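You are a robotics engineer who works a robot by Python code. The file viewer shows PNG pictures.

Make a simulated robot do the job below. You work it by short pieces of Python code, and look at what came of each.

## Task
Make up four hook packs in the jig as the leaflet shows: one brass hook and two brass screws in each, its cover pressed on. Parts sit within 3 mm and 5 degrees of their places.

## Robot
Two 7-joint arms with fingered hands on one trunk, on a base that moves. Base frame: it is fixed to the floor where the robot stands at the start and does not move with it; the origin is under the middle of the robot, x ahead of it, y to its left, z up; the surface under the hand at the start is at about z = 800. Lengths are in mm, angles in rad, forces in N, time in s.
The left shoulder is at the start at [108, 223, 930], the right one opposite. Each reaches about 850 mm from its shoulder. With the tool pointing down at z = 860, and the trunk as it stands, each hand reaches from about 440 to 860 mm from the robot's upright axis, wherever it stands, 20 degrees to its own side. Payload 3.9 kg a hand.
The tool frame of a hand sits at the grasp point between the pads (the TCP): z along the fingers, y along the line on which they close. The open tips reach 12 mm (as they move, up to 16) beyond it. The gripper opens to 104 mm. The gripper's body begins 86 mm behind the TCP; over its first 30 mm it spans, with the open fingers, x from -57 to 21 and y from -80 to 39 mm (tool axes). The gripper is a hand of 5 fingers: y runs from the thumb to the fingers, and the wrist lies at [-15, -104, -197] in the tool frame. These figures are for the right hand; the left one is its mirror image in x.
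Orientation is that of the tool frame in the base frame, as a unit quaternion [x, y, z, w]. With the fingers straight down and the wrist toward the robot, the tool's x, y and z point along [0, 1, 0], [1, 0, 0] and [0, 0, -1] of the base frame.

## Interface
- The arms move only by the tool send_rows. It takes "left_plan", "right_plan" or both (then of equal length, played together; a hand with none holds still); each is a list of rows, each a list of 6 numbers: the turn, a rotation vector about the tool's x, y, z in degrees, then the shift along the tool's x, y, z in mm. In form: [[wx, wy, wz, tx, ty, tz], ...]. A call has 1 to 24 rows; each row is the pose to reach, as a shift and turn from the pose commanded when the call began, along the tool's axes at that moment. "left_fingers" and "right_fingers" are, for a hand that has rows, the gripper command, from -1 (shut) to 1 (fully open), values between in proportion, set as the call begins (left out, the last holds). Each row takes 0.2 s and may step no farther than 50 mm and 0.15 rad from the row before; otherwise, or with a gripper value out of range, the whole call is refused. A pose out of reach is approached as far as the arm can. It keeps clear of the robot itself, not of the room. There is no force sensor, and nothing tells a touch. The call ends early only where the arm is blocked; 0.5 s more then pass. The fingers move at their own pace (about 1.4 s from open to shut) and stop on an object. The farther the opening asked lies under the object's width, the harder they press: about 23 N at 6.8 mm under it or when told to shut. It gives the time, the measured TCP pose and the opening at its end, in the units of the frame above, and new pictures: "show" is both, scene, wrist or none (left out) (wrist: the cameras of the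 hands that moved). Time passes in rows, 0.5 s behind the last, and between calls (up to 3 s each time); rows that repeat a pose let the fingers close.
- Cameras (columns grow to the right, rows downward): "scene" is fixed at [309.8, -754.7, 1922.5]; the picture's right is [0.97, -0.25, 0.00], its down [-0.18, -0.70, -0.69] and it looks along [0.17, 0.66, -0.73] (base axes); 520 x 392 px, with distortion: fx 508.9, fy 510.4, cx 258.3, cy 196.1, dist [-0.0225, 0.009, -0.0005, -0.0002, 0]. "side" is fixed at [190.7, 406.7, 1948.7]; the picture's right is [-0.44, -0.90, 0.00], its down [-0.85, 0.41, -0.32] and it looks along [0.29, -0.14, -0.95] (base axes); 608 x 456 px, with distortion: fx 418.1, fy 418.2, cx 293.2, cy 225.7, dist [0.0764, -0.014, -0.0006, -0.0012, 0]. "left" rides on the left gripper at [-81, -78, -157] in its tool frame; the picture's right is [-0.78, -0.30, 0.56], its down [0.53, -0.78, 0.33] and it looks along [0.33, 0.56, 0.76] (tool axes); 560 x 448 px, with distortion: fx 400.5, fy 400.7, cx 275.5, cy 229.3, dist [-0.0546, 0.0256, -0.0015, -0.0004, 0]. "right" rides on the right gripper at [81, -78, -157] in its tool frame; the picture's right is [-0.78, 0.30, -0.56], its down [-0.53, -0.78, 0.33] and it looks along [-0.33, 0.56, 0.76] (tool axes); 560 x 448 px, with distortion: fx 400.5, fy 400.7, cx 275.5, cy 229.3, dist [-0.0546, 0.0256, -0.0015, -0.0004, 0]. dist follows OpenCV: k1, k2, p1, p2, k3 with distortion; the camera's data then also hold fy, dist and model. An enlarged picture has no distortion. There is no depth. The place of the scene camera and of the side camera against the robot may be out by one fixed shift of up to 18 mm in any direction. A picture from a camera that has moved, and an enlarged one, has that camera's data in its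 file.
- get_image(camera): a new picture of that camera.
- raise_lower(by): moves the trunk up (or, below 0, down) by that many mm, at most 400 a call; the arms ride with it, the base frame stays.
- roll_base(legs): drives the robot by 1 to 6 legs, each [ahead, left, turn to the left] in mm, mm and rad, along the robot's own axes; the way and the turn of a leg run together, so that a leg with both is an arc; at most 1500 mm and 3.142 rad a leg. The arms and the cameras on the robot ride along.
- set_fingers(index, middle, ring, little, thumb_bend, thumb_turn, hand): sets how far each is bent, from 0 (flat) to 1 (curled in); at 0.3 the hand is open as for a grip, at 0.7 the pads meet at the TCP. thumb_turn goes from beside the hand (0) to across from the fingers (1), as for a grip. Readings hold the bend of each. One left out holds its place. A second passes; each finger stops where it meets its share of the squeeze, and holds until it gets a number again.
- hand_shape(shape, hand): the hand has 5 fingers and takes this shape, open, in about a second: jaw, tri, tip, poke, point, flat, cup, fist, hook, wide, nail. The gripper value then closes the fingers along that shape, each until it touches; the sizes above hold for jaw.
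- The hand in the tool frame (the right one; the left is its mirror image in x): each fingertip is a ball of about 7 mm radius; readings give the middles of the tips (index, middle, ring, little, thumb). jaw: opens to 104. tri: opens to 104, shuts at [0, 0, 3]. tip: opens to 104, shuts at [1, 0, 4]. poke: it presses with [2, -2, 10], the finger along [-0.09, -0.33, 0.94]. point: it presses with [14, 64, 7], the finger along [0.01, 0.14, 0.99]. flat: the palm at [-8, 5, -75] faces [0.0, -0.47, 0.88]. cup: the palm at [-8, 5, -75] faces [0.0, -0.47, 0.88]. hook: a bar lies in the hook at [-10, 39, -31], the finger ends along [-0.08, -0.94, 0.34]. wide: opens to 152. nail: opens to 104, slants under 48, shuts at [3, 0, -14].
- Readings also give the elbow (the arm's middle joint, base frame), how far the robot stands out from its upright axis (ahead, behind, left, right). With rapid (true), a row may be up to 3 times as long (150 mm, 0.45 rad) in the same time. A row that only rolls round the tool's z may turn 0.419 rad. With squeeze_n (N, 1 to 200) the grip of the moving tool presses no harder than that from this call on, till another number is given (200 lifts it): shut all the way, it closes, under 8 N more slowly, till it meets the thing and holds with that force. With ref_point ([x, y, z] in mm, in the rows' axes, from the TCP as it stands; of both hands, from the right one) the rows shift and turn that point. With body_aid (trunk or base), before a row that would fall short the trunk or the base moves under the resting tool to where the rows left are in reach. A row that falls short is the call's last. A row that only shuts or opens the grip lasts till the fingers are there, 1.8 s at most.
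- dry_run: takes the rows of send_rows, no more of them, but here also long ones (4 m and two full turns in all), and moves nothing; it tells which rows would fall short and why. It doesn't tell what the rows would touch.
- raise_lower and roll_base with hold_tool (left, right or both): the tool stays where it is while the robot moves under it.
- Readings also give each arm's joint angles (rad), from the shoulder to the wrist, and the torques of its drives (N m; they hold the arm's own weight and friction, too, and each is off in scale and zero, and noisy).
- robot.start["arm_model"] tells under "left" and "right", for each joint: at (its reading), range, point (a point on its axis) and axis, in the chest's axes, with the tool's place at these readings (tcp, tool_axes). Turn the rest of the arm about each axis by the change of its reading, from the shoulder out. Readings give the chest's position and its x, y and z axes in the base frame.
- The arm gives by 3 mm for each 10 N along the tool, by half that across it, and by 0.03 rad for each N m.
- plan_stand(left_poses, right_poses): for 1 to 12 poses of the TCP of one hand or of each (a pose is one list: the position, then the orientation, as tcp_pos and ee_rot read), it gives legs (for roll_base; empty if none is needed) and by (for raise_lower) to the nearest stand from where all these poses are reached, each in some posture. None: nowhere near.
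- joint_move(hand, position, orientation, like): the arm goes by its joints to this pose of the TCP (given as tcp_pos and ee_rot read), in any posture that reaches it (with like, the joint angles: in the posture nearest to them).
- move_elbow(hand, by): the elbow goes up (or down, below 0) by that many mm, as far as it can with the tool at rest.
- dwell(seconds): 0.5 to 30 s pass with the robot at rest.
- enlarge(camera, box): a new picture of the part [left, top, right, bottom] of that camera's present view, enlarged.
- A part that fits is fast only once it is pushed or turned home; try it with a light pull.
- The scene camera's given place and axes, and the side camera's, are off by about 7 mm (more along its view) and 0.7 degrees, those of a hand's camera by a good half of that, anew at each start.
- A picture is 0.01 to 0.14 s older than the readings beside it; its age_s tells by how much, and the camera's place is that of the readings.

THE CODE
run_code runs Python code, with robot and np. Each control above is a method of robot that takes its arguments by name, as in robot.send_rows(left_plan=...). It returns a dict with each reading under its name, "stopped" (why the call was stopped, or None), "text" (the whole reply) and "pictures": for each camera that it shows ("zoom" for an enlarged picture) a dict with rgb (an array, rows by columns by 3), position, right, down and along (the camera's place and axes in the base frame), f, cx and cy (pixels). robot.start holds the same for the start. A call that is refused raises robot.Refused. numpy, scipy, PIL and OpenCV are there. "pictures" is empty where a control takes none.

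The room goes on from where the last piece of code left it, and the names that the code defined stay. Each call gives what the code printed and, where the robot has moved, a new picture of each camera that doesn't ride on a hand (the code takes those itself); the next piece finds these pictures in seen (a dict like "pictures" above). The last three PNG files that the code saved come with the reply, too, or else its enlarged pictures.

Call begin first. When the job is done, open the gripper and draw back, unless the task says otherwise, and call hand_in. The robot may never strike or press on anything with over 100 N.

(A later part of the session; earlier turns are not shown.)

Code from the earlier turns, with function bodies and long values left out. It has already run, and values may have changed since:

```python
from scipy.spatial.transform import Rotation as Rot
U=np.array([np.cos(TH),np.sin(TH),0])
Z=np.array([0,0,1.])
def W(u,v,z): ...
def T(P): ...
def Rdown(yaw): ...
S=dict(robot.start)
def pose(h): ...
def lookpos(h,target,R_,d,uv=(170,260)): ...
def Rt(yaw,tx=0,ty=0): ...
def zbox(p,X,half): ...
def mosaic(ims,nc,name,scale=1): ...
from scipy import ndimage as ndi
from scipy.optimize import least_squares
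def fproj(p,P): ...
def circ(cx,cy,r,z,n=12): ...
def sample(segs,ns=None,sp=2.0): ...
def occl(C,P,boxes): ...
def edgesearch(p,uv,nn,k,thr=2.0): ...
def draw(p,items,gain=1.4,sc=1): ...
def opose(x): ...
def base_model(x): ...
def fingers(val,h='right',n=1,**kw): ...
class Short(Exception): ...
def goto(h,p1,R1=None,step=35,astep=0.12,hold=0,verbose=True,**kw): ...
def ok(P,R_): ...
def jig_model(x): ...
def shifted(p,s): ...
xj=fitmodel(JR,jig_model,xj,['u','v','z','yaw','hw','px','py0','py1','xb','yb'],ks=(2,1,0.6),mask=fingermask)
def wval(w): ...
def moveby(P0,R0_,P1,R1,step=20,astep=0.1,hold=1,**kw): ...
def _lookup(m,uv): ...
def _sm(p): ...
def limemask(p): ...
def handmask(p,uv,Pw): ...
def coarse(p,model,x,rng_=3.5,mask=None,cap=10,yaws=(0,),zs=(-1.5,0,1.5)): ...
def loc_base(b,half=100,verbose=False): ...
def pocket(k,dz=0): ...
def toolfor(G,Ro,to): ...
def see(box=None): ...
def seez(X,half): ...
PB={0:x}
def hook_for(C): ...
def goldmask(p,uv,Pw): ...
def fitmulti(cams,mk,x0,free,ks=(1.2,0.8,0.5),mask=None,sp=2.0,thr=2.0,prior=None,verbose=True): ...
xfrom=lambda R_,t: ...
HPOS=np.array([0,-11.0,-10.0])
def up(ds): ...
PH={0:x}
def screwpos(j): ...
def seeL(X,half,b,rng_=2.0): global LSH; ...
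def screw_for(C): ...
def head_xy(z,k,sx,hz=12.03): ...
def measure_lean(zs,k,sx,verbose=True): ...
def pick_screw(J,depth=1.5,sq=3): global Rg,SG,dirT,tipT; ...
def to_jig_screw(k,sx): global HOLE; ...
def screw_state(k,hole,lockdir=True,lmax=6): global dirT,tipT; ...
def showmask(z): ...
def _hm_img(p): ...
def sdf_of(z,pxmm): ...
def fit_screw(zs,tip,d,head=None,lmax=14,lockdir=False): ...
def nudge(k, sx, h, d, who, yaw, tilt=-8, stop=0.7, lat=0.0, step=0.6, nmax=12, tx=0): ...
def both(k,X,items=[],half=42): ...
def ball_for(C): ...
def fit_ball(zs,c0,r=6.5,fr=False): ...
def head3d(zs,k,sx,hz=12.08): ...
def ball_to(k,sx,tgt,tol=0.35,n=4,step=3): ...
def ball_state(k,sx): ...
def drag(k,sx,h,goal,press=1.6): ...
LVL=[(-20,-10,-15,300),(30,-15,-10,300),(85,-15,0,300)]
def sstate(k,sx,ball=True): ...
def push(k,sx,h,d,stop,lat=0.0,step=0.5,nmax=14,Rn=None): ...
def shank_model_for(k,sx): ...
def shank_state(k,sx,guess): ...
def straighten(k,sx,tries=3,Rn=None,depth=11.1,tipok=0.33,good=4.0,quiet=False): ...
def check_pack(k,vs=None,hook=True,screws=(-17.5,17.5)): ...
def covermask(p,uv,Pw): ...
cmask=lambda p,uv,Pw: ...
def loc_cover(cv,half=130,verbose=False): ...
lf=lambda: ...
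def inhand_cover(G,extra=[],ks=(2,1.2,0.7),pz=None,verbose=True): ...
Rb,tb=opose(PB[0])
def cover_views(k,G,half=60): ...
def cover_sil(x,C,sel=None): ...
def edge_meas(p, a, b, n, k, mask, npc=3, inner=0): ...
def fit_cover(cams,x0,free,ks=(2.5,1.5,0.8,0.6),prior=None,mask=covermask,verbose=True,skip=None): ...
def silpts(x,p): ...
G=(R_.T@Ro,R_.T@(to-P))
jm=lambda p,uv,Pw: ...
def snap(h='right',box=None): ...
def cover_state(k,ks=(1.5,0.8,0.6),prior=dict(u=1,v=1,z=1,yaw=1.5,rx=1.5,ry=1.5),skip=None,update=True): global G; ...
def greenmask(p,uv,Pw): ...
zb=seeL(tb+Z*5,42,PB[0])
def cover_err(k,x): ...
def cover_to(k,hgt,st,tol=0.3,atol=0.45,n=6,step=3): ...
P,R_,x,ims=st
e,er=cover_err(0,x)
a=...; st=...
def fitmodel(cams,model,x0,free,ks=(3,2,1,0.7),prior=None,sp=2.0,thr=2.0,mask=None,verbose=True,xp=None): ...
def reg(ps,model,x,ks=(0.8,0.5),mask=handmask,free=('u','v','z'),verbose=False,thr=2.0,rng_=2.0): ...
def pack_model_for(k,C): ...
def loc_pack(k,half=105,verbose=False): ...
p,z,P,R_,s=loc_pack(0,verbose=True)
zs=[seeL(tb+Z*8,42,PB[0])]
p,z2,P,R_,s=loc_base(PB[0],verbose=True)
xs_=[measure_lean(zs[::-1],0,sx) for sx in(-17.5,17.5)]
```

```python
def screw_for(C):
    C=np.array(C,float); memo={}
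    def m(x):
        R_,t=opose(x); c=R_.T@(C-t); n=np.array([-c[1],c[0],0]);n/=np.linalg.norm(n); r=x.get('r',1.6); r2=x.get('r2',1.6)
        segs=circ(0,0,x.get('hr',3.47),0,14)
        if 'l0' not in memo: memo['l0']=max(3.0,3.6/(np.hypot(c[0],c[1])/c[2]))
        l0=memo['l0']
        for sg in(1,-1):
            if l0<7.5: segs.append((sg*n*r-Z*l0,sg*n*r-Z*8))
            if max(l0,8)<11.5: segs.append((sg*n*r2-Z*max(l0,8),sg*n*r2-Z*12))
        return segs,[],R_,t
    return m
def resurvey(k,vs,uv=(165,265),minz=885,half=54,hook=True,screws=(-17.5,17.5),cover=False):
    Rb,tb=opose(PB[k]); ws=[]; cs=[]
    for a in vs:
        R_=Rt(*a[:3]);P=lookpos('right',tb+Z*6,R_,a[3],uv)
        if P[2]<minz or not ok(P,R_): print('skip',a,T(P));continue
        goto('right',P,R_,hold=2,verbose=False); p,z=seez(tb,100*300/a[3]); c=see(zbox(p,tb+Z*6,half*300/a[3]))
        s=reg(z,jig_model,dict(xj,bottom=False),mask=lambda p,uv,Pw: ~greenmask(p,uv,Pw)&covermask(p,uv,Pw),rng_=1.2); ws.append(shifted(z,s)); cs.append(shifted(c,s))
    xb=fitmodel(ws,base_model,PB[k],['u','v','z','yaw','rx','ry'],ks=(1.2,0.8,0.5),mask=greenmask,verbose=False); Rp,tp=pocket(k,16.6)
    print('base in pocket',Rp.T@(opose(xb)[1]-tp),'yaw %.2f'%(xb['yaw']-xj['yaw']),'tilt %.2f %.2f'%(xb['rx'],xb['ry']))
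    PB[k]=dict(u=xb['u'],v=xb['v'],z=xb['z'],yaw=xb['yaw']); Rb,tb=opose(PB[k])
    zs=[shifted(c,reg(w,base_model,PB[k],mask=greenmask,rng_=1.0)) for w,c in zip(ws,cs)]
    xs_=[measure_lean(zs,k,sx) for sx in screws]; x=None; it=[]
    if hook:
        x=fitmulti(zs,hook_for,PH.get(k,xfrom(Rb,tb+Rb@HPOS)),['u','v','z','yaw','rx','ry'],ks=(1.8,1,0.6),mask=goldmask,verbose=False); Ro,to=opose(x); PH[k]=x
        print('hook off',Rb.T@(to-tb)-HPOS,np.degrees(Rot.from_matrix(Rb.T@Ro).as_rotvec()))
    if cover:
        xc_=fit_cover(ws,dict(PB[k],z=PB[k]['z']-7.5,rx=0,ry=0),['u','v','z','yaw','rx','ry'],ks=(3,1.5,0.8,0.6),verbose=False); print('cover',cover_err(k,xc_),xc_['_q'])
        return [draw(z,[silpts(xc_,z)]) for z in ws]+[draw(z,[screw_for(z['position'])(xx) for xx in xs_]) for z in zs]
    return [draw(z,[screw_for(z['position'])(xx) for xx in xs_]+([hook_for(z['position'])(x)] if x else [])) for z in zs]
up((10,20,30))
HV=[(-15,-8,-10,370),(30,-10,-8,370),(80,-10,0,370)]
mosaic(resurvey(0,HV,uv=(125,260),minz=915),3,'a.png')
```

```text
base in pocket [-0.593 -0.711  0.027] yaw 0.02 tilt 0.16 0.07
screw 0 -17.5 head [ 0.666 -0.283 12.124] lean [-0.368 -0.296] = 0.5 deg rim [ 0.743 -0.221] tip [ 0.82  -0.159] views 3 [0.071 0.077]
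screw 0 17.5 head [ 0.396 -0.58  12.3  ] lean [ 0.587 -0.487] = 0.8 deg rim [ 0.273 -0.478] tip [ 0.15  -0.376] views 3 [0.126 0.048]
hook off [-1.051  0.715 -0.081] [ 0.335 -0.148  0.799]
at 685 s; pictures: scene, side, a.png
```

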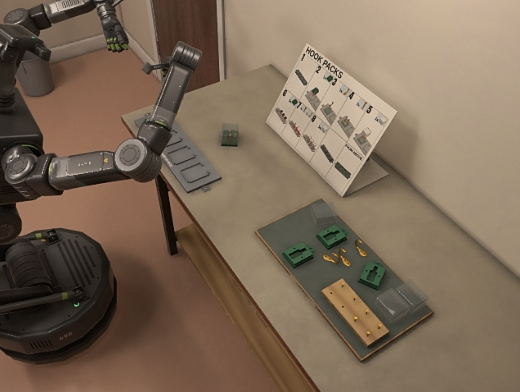

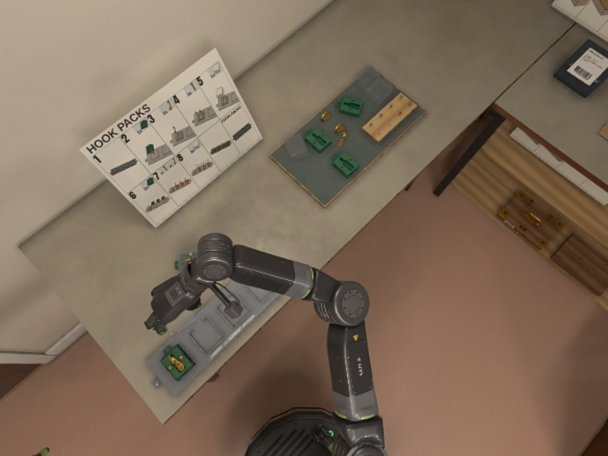

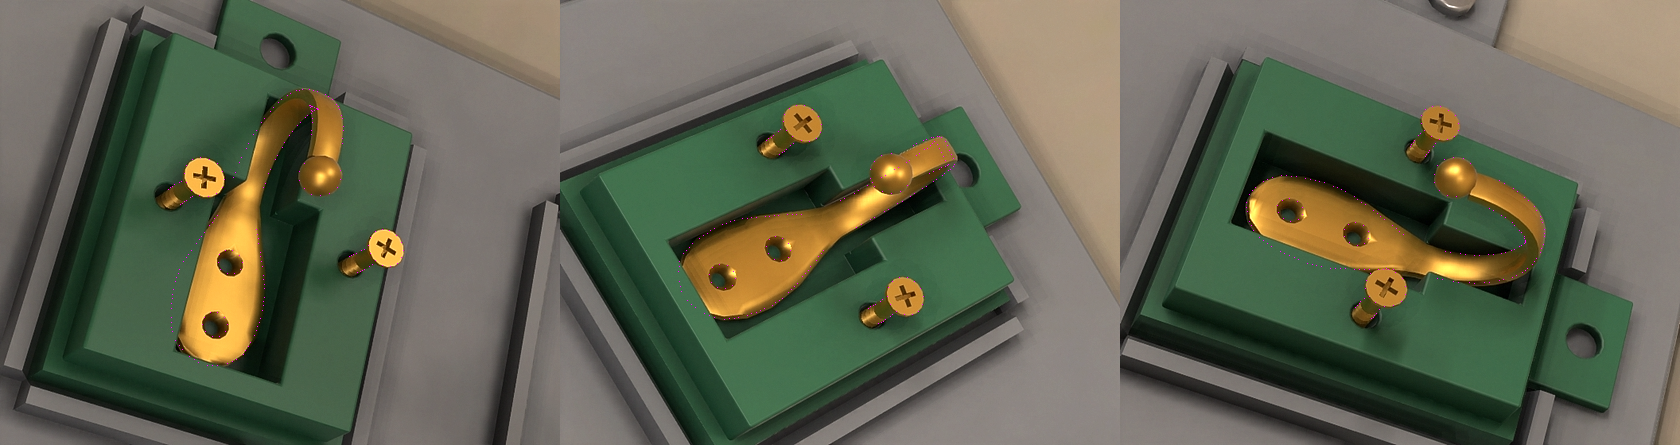

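```python
def cover_views(k,G,half=60):
    Rb,tb=opose(PB[k]); p,z,P,R_,s=loc_pack(k); cen=P+R_@(G[1]+G[0]@[0,0,19])
    zc=shifted(see(zbox(p,cen-s,120)),s)
    zb=seeL(tb+Z*5,42,PB[k]); pl=snap('left'); off=zb['position']-pl['position']; pl=shifted(pl,off)
    zl=shifted(snap('left',zbox(pl,cen-Z*4,50)),off); p=dict(p); p['tool']=(P,R_)
    return p,zc,zl,z,zb
def cover_to(k,hgt,st,tol=0.3,atol=0.45,n=6,step=3):
    Rb,tb=opose(PB[k]); P,R_,x,ims=st
    for it in range(n):
        e,er=cover_err(k,x)
        if abs(e[:2]).max()<tol and abs(e[2]-hgt)<0.7 and abs(er[2])<atol and abs(er[:2]).max()<atol*1.5: break
        if abs(e[:2]).max()>3 or abs(e[2]-hgt)>16: raise Short('cover step too large %s'%e)
        Pt,Rg=toolfor(G,Rb,tb+Z*hgt)
        if abs(er).max()<0.3: Rg=R_; Pt=P+Rb@(np.array([0,0,hgt])-e)
        gain=1.0 if np.linalg.norm(Pt-P)>1.5 else 0.75
        moveby(P,R_,P+(Pt-P)*gain,Rg,step=step,hold=2); P,R_,x,ims=st=cover_state(k,ks=(1.0,0.6))
    return st
Rb,tb=opose(PB[0]); Pt,Rg=toolfor(G,Rb,tb+Z*55); goto('right',Pt,Rg,hold=1,verbose=False)
Pt,Rg=toolfor(G,Rb,tb+Z*33); goto('right',Pt,Rg,step=10,hold=2,verbose=False)
st=cover_state(0,ks=(2.5,1.5,0.8,0.6)); a=st[3]
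st=cover_to(0,19,st,tol=0.8,atol=1,n=2); st=cover_to(0,8,st,tol=0.5,atol=0.6,n=3); a=a+st[3]
st=cover_to(0,2.0,st); a=a+st[3]; print(G[1])
mosaic([a[i] for i in(0,2,4,1,3,5)],3,'a.png')
```

```text
cover vs base [ 0.116  1.19  29.468] [-0.081  1.317  0.729] | dG [-0.151  0.681  1.763] [-0.168  1.142 -0.421] q [23.    0.08  0.  ]
cover vs base [ 0.151  0.188 19.621] [0.097 0.138 0.153] | dG [ 0.109  0.046 -0.24 ] [-0.049  0.439  0.106] q [22.    0.07  0.  ]
cover vs base [-0.136 -0.159  8.564] [ 0.074 -0.064 -0.046] | dG [ 0.043 -0.017 -0.351] [ 0.033 -0.327  0.151] q [23.    0.04  1.  ]
cover vs base [-0.073 -0.1    1.904] [ 0.028 -0.094 -0.56 ] | dG [-0.004 -0.012  0.158] [0.104 0.089 0.051] q [22.    0.05  1.  ]
cover vs base [0.762 0.169 1.273] [ 0.158 -1.823 -0.009] | dG [-0.315  0.107  0.234] [ 0.093 -1.936  0.401] q [23.    0.08  3.  ]
cover vs base [-0.225 -0.179  2.01 ] [-0.237 -0.028 -0.493] | dG [0.148 0.048 0.186] [-0.158  0.096  0.345] q [22.    0.05  1.  ]
cover vs base [-0.633  0.461  1.562] [-0.533 -0.495  0.166] | dG [-0.235 -0.105  0.118] [ 0.554 -0.768 -0.164] q [23.    0.12  3.  ]
cover vs base [0.942 0.451 1.373] [ 0.417 -0.447  0.302] | dG [-0.13   0.169  0.352] [-0.212 -0.049  0.013] q [22.    0.06  2.  ]
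cover vs base [-0.435 -0.179  2.141] [-0.024  0.001 -0.597] | dG [ 0.109 -0.115  0.149] [ 0.089 -0.231  0.33 ] q [22.    0.06  2.  ]
[ 0.172  1.511 33.213]
at 696 s; pictures: scene, side, a.png
```

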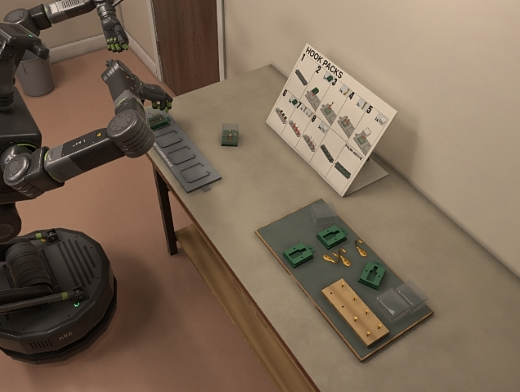

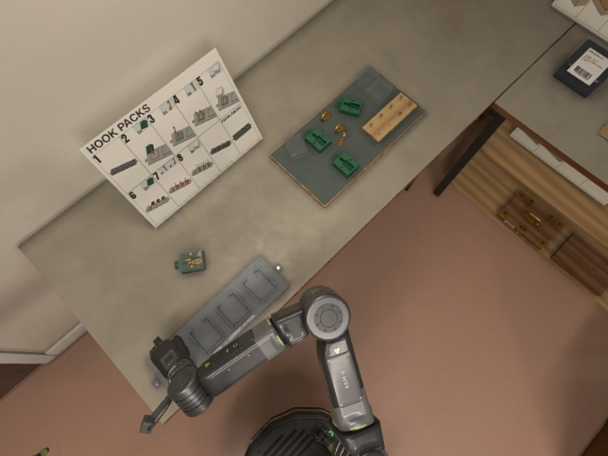

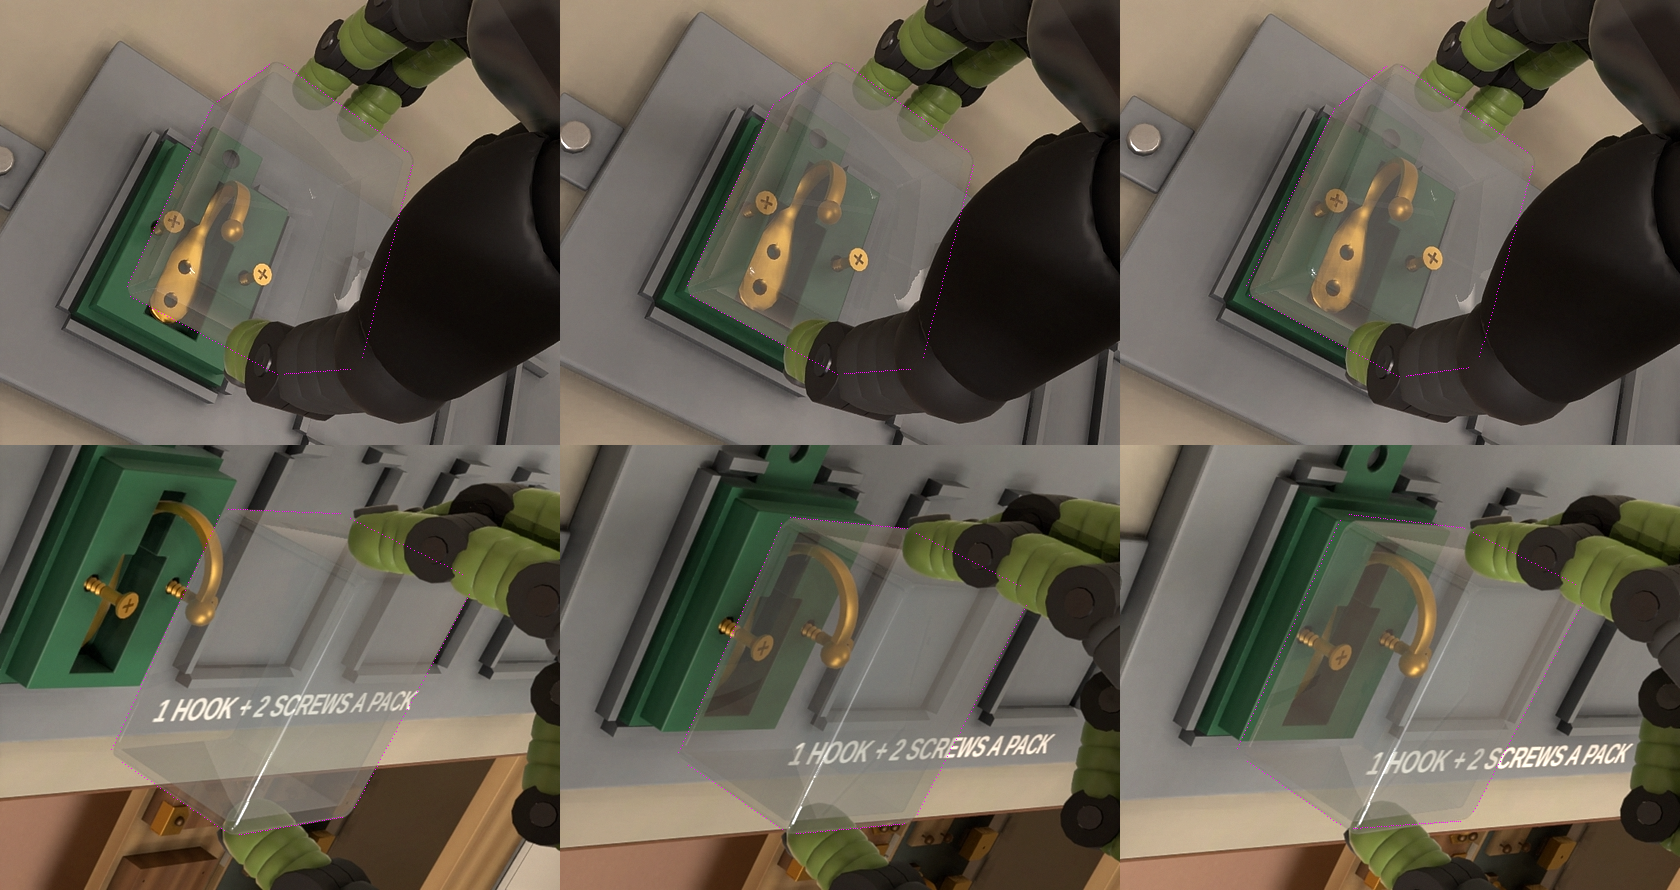

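```python
P,R_,x,ims=st; e,er=cover_err(0,x); a=[]
moveby(P,R_,P+Rb@np.array([-e[0]*0.7,-e[1]*0.7,-e[2]-1.5]),Rot.from_rotvec(Z*np.radians(-er[2]*0.5)).as_matrix()@R_,step=0.7,hold=2)
g0=G[1].copy(); st=cover_state(0,ks=(1.5,1.0,0.6)); a+=st[3]; print(S['right_fingertips'],S['right_joint torques'])
P,R_,x,ims=st; e,er=cover_err(0,x)
if e[2]<-0.7 and abs(er[:2]).max()<1.3:
    moveby(P,R_,P-Z*2.5,R_,step=0.7,hold=2); st=cover_state(0,ks=(1.5,1.0,0.6)); a+=st[3]; print(S['right_fingertips'],S['right_joint torques'])
mosaic(a,2,'a.png')
```

```text
cover vs base [ 0.587 -0.024 -1.71 ] [-0.334 -2.337 -0.546] | dG [-0.762 -0.09   0.366] [ 0.397 -2.312 -0.094] q [20.    0.05  3.  ]
[[8.9, 39.3, 4.7], [-9.7, 38.5, 4.1], [-24.7, -6.4, -63.1], [-36.0, -6.6, -67.4], [-0.7, -37.6, 2.9]] [13.82, 0.64, 5.87, -2.85, -0.68, 0.38, -0.13]
at 698 s; pictures: scene, side, a.png
```

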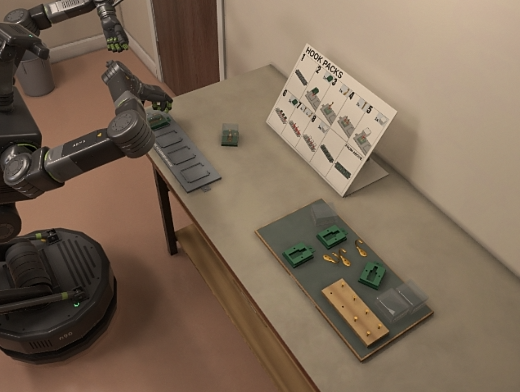

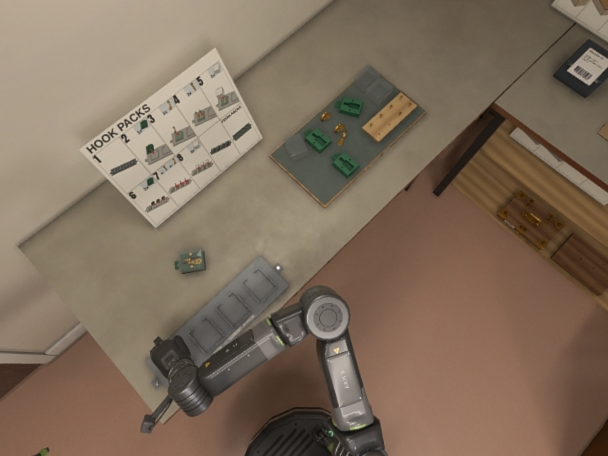

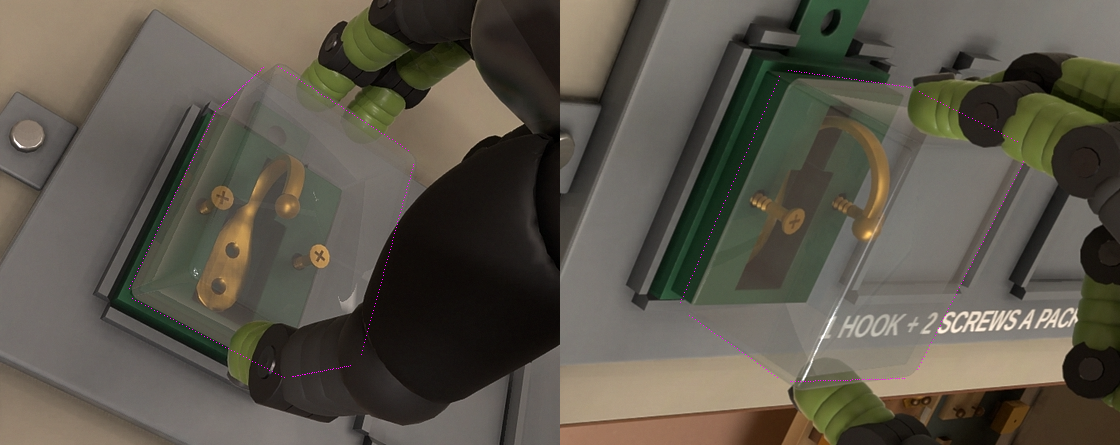

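```python
def coverpics(k):
    Rb,tb=opose(PB[k]); p=see(); a=see([150,215,330,359]); zl=seeL(tb+Z*5,36,PB[k])
    return [draw(a,[],gain=1.7,sc=1.4),draw(zl,[],gain=1.7,sc=1.4)]
a=coverpics(0); P,R_,x,ims=st
moveby(P,R_,P-Z*2.2,R_,step=0.7,hold=2); b2=coverpics(0); print(S['right_fingertips'],S['right_joint torques'])
st=cover_state(0,ks=(1.5,1.0,0.6))
mosaic([a[0],b2[0],a[1],b2[1]],2,'a.png')
```

```text
[[8.9, 39.3, 4.7], [-9.7, 38.5, 4.1], [-24.7, -6.4, -63.1], [-36.0, -6.6, -67.4], [-0.7, -37.6, 2.9]] [13.93, 0.72, 5.92, -2.63, -0.73, 0.43, -0.06]
cover vs base [-0.109  0.586 -3.075] [-0.739 -4.92  -1.825] | dG [ 0.627  0.221 -0.055] [ 0.373 -2.511  1.337] q [18.    0.07  0.  ]
at 699 s; pictures: scene, side, a.png
```

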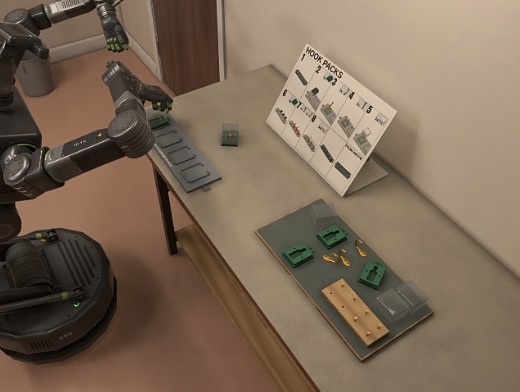

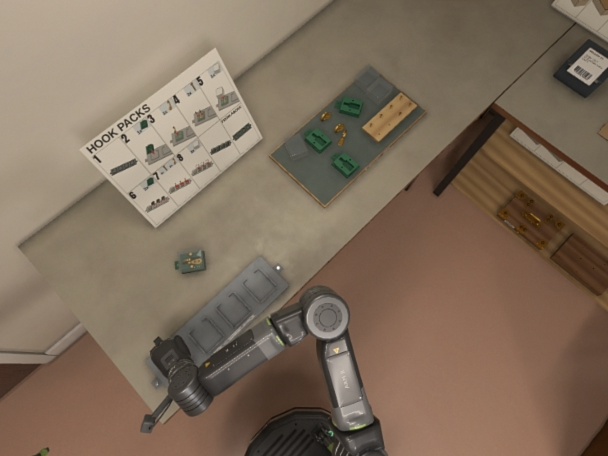

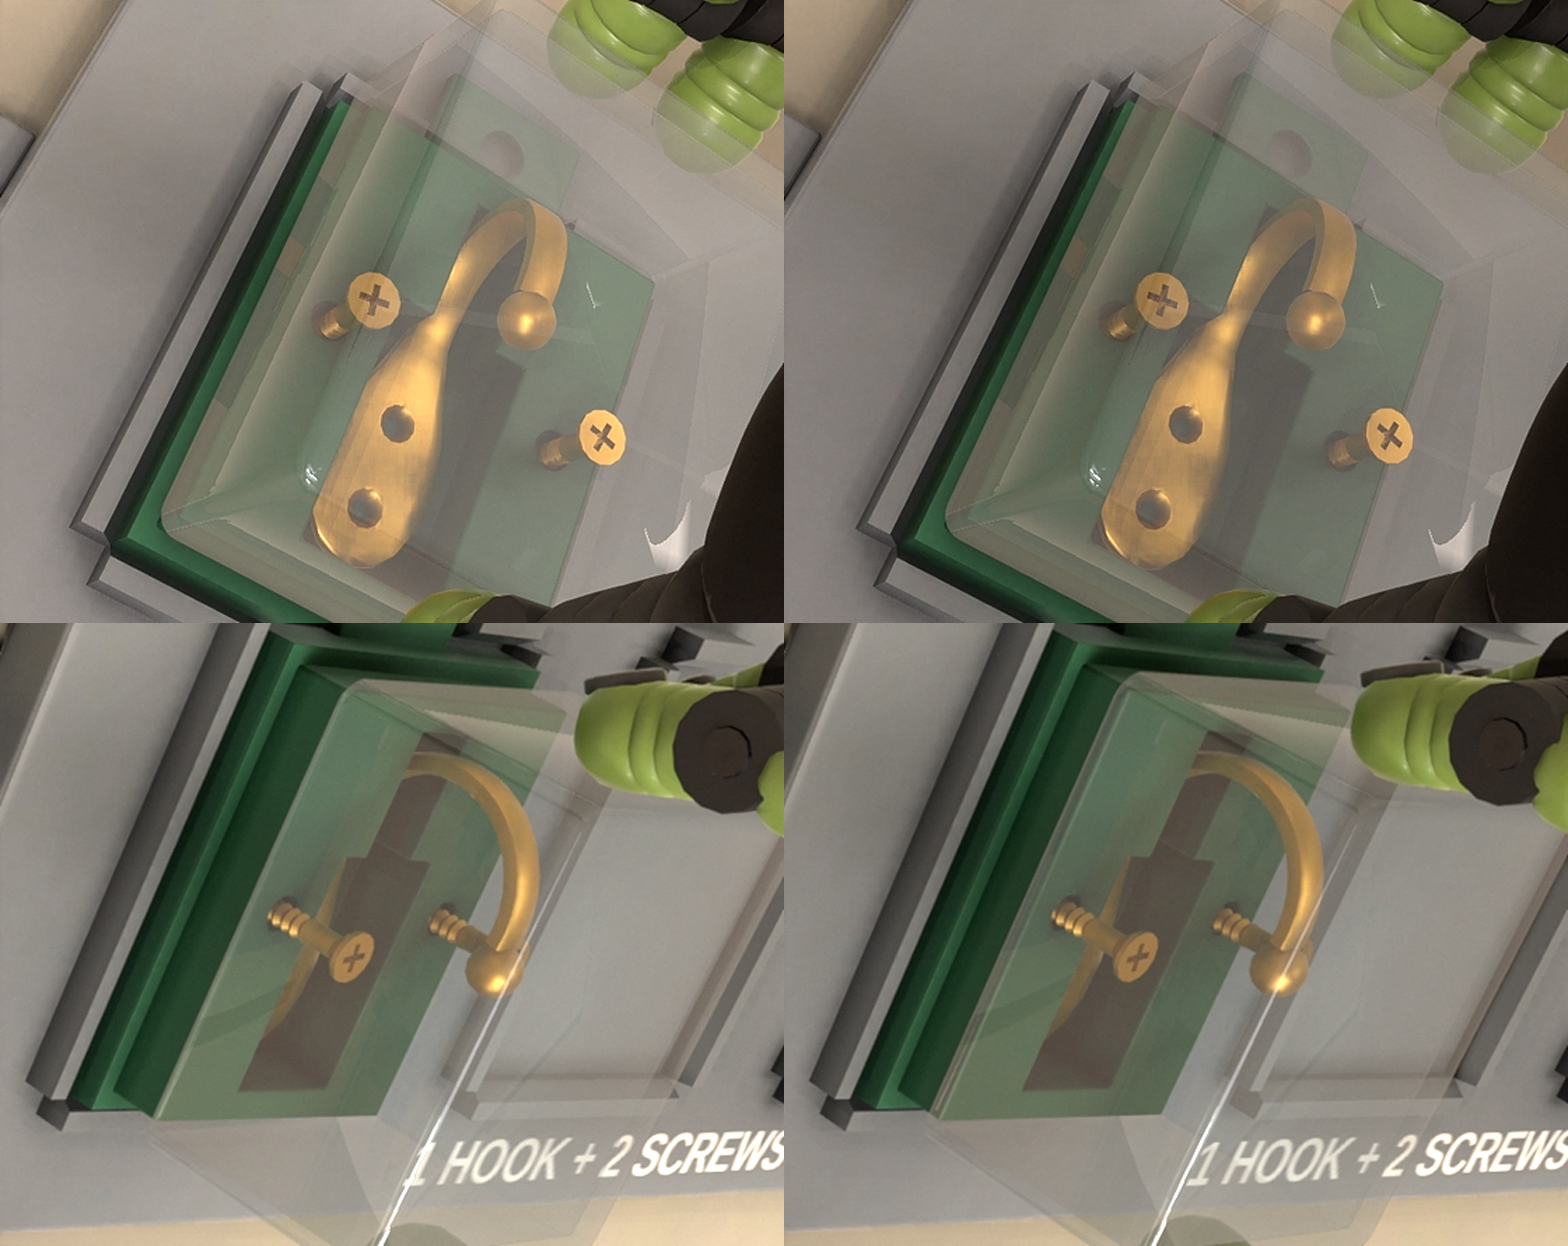

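```python
import inspect
print(G)
P,R_=pose('right'); print(T(P), PB[0])
mosaic(coverpics(0),2,'a.png')
```

```text
(array([[-0.99 , -0.054,  0.131],
       [-0.052,  0.998,  0.021],
       [-0.131,  0.014, -0.991]]), array([ 0.036,  1.641, 33.524]))
[511.211 531.332 855.5  ] {'u': 513.0132099812016, 'v': 532.3449342406828, 'z': 826.0216329382538, 'yaw': 0.3971581765696562}
at 699 s; pictures: a.png
```

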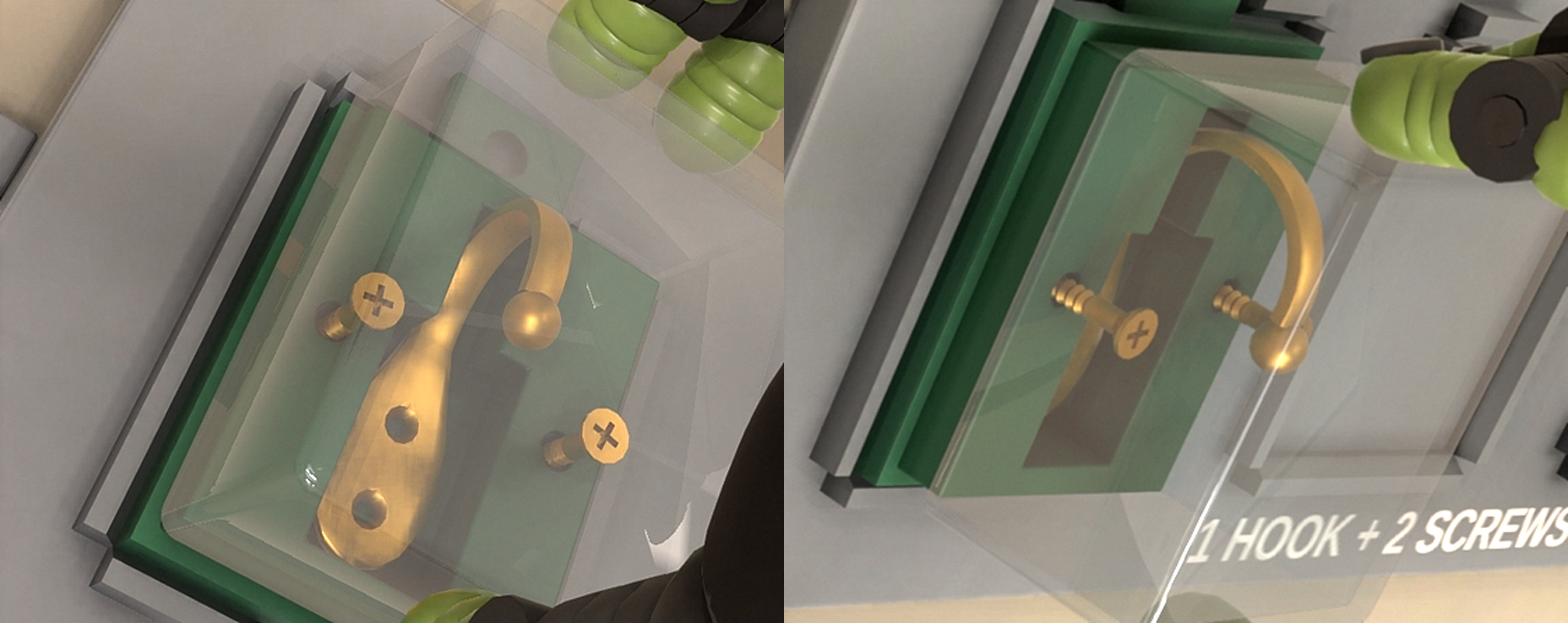

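```python
P,R_=pose('right'); print(T(P),np.degrees(Rot.from_matrix(R_@Rdown(0).T).as_rotvec()))
im0=coverpics(0)
tq0=np.array(S['right_torques']) if 'right_torques' in S else None
print([k for k in S.keys()])
moveby(P,R_,P-Z*2,R_,step=0.7,hold=2)
P,R_=pose('right'); print(T(P),np.degrees(Rot.from_matrix(R_@Rdown(0).T).as_rotvec()))
mosaic(im0+coverpics(0),2,'a.png')
```

```text
[511.211 531.332 855.5  ] [2.627 0.498 1.537]
['stopped', 'text', 't', 'left_tcp_pos', 'left_ee_rot', 'left_gripper_width', 'left_shape', 'left_bend', 'left_fingertips', 'left_joint angles', 'left_joint torques', 'left_elbow', 'right_tcp_pos', 'right_ee_rot', 'right_gripper_width', 'right_shape', 'right_bend', 'right_fingertips', 'right_joint angles', 'right_joint torques', 'right_elbow', 'trunk travel left (down, up)', 'robot x, y, heading', 'stands out', 'chest position', 'chest axes', 'pictures', 'arm_model', "right joints allow a turn about the tool's z of", 'left hand out of reach, approached as far as the arm can', "left joints allow a turn about the tool's z of", 'right hand out of reach, approached as far as the arm can']
[510.08  530.438 854.3  ] [2.627 0.498 1.537]
at 700 s; pictures: scene, side, a.png
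```

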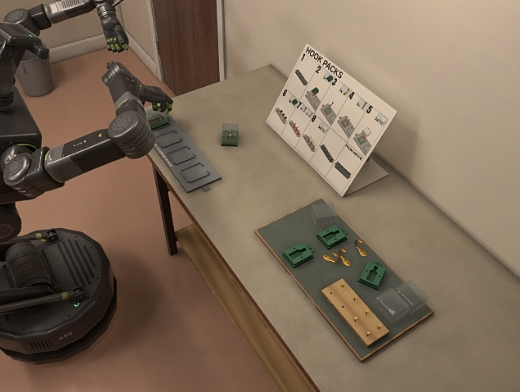

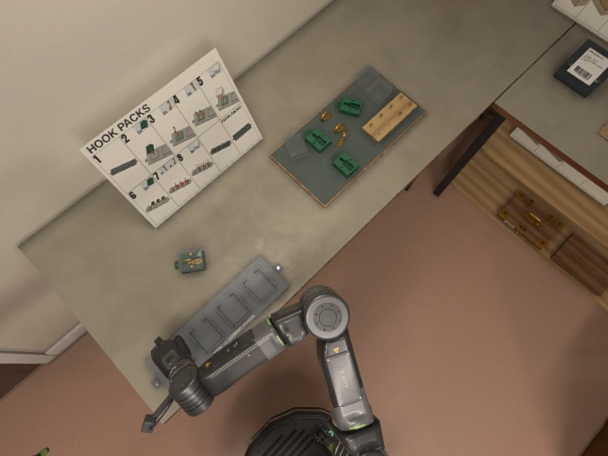

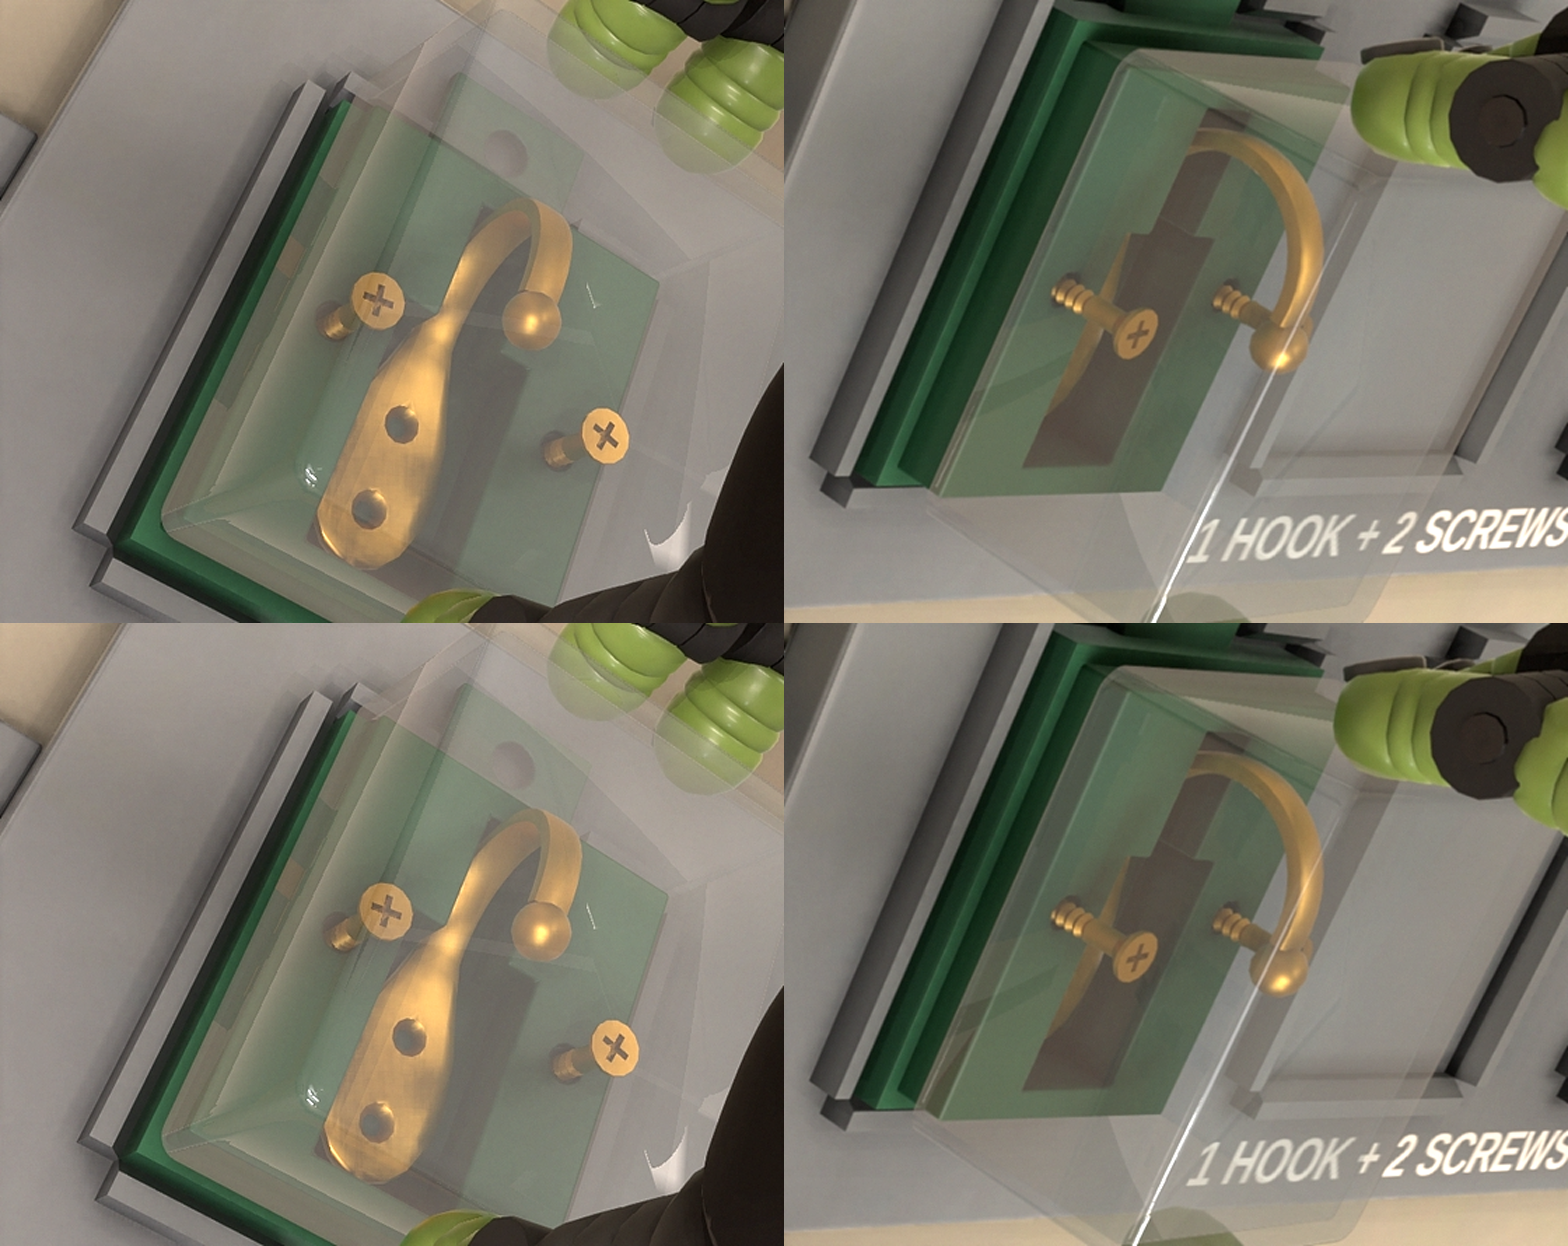

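```python
ims=[]
for i in range(2):
    P,R_=pose('right'); moveby(P,R_,P-Z*2.2,R_,step=0.7,hold=2)
    P,R_=pose('right'); print(T(P),np.degrees(Rot.from_matrix(R_@Rdown(0).T).as_rotvec()),S['right_joint torques'],S['right_fingertips'][0],S['right_fingertips'][4])
    ims+=coverpics(0)
mosaic(ims,2,'a.png')
```

```text
[510.821 532.721 852.   ] [2.627 0.498 1.537] [14.23, 0.47, 5.87, -2.59, -0.74, 0.43, -0.02] [8.9, 39.3, 4.7] [-0.7, -37.6, 2.9]
[511.121 530.731 850.7  ] [2.627 0.498 1.537] [13.22, 1.1, 4.5, -2.85, -0.42, 0.15, -0.21] [8.7, 39.8, 4.0] [-0.7, -37.6, 2.9]
at 703 s; pictures: scene, side, a.png
```

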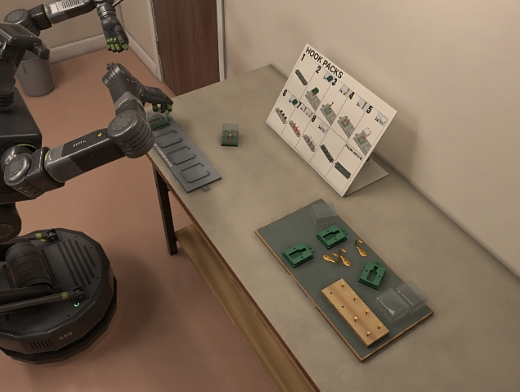

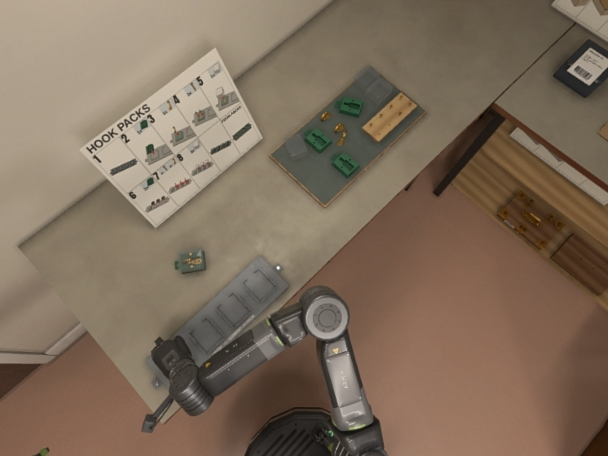

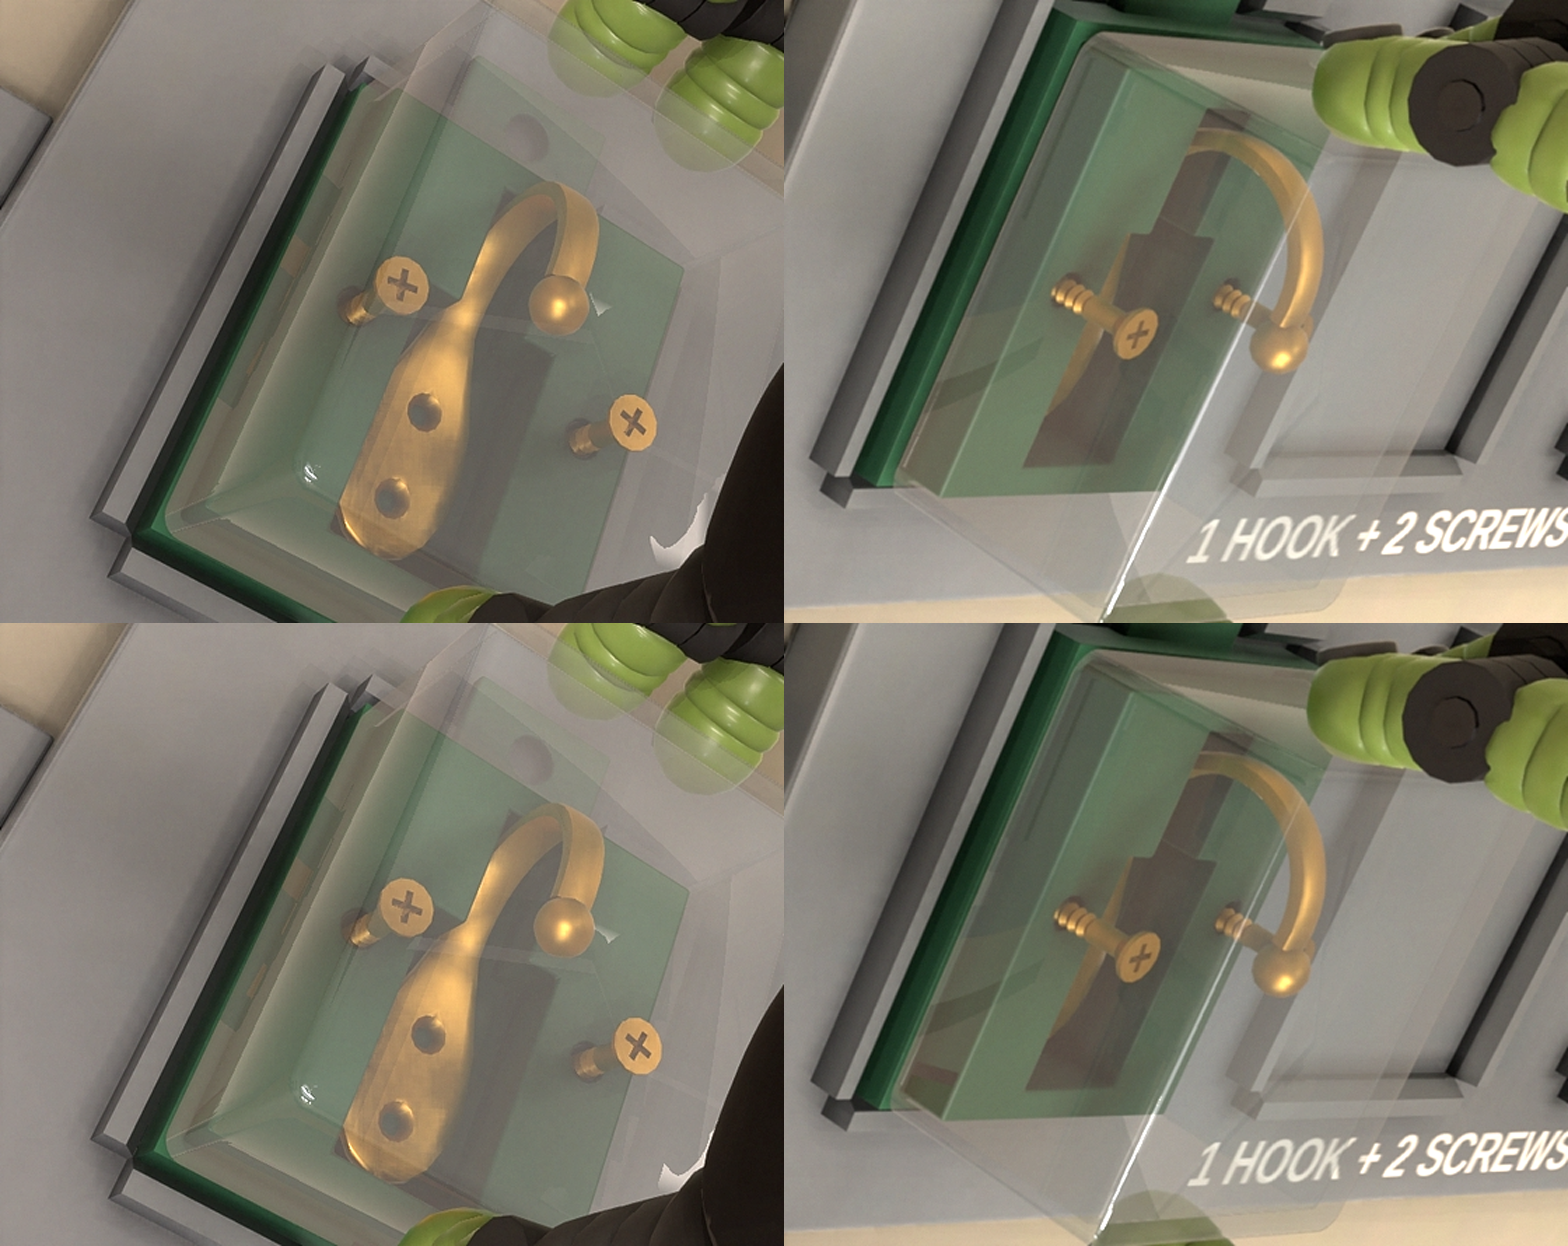

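```python
P,R_=pose('right'); moveby(P,R_,P+Z*0.8,R_,step=0.5,hold=1)
fingers(wval(82),n=3); up((3,8,16,28,42,55))
print(LVL,HV)
ims=resurvey(0,LVL,cover=True)
mosaic(ims,3,'a.png')
```

```text
[(-20, -10, -15, 300), (30, -15, -10, 300), (85, -15, 0, 300)] [(-15, -8, -10, 370), (30, -10, -8, 370), (80, -10, 0, 370)]
Traceback (most recent call last):
  File "code107", line 4, in <module>
    ims=resurvey(0,LVL,cover=True)
  File "code99", line 21, in resurvey
    xb=fitmodel(ws,base_model,PB[k],['u','v','z','yaw','rx','ry'],ks=(1.2,0.8,0.5),mask=greenmask,verbose=False); Rp,tp=pocket(k,16.6)
  File "code98", line 22, in fitmodel
    s=least_squares(res,[x[k] for k in free],loss='cauchy',f_scale=max(0.12,kmm*0.25))
                         ~^^^
KeyError: 'rx'
at 713 s; pictures: scene, side, 2439_zoom.png, 2443_zoom.png, 2444_zoom.png
```

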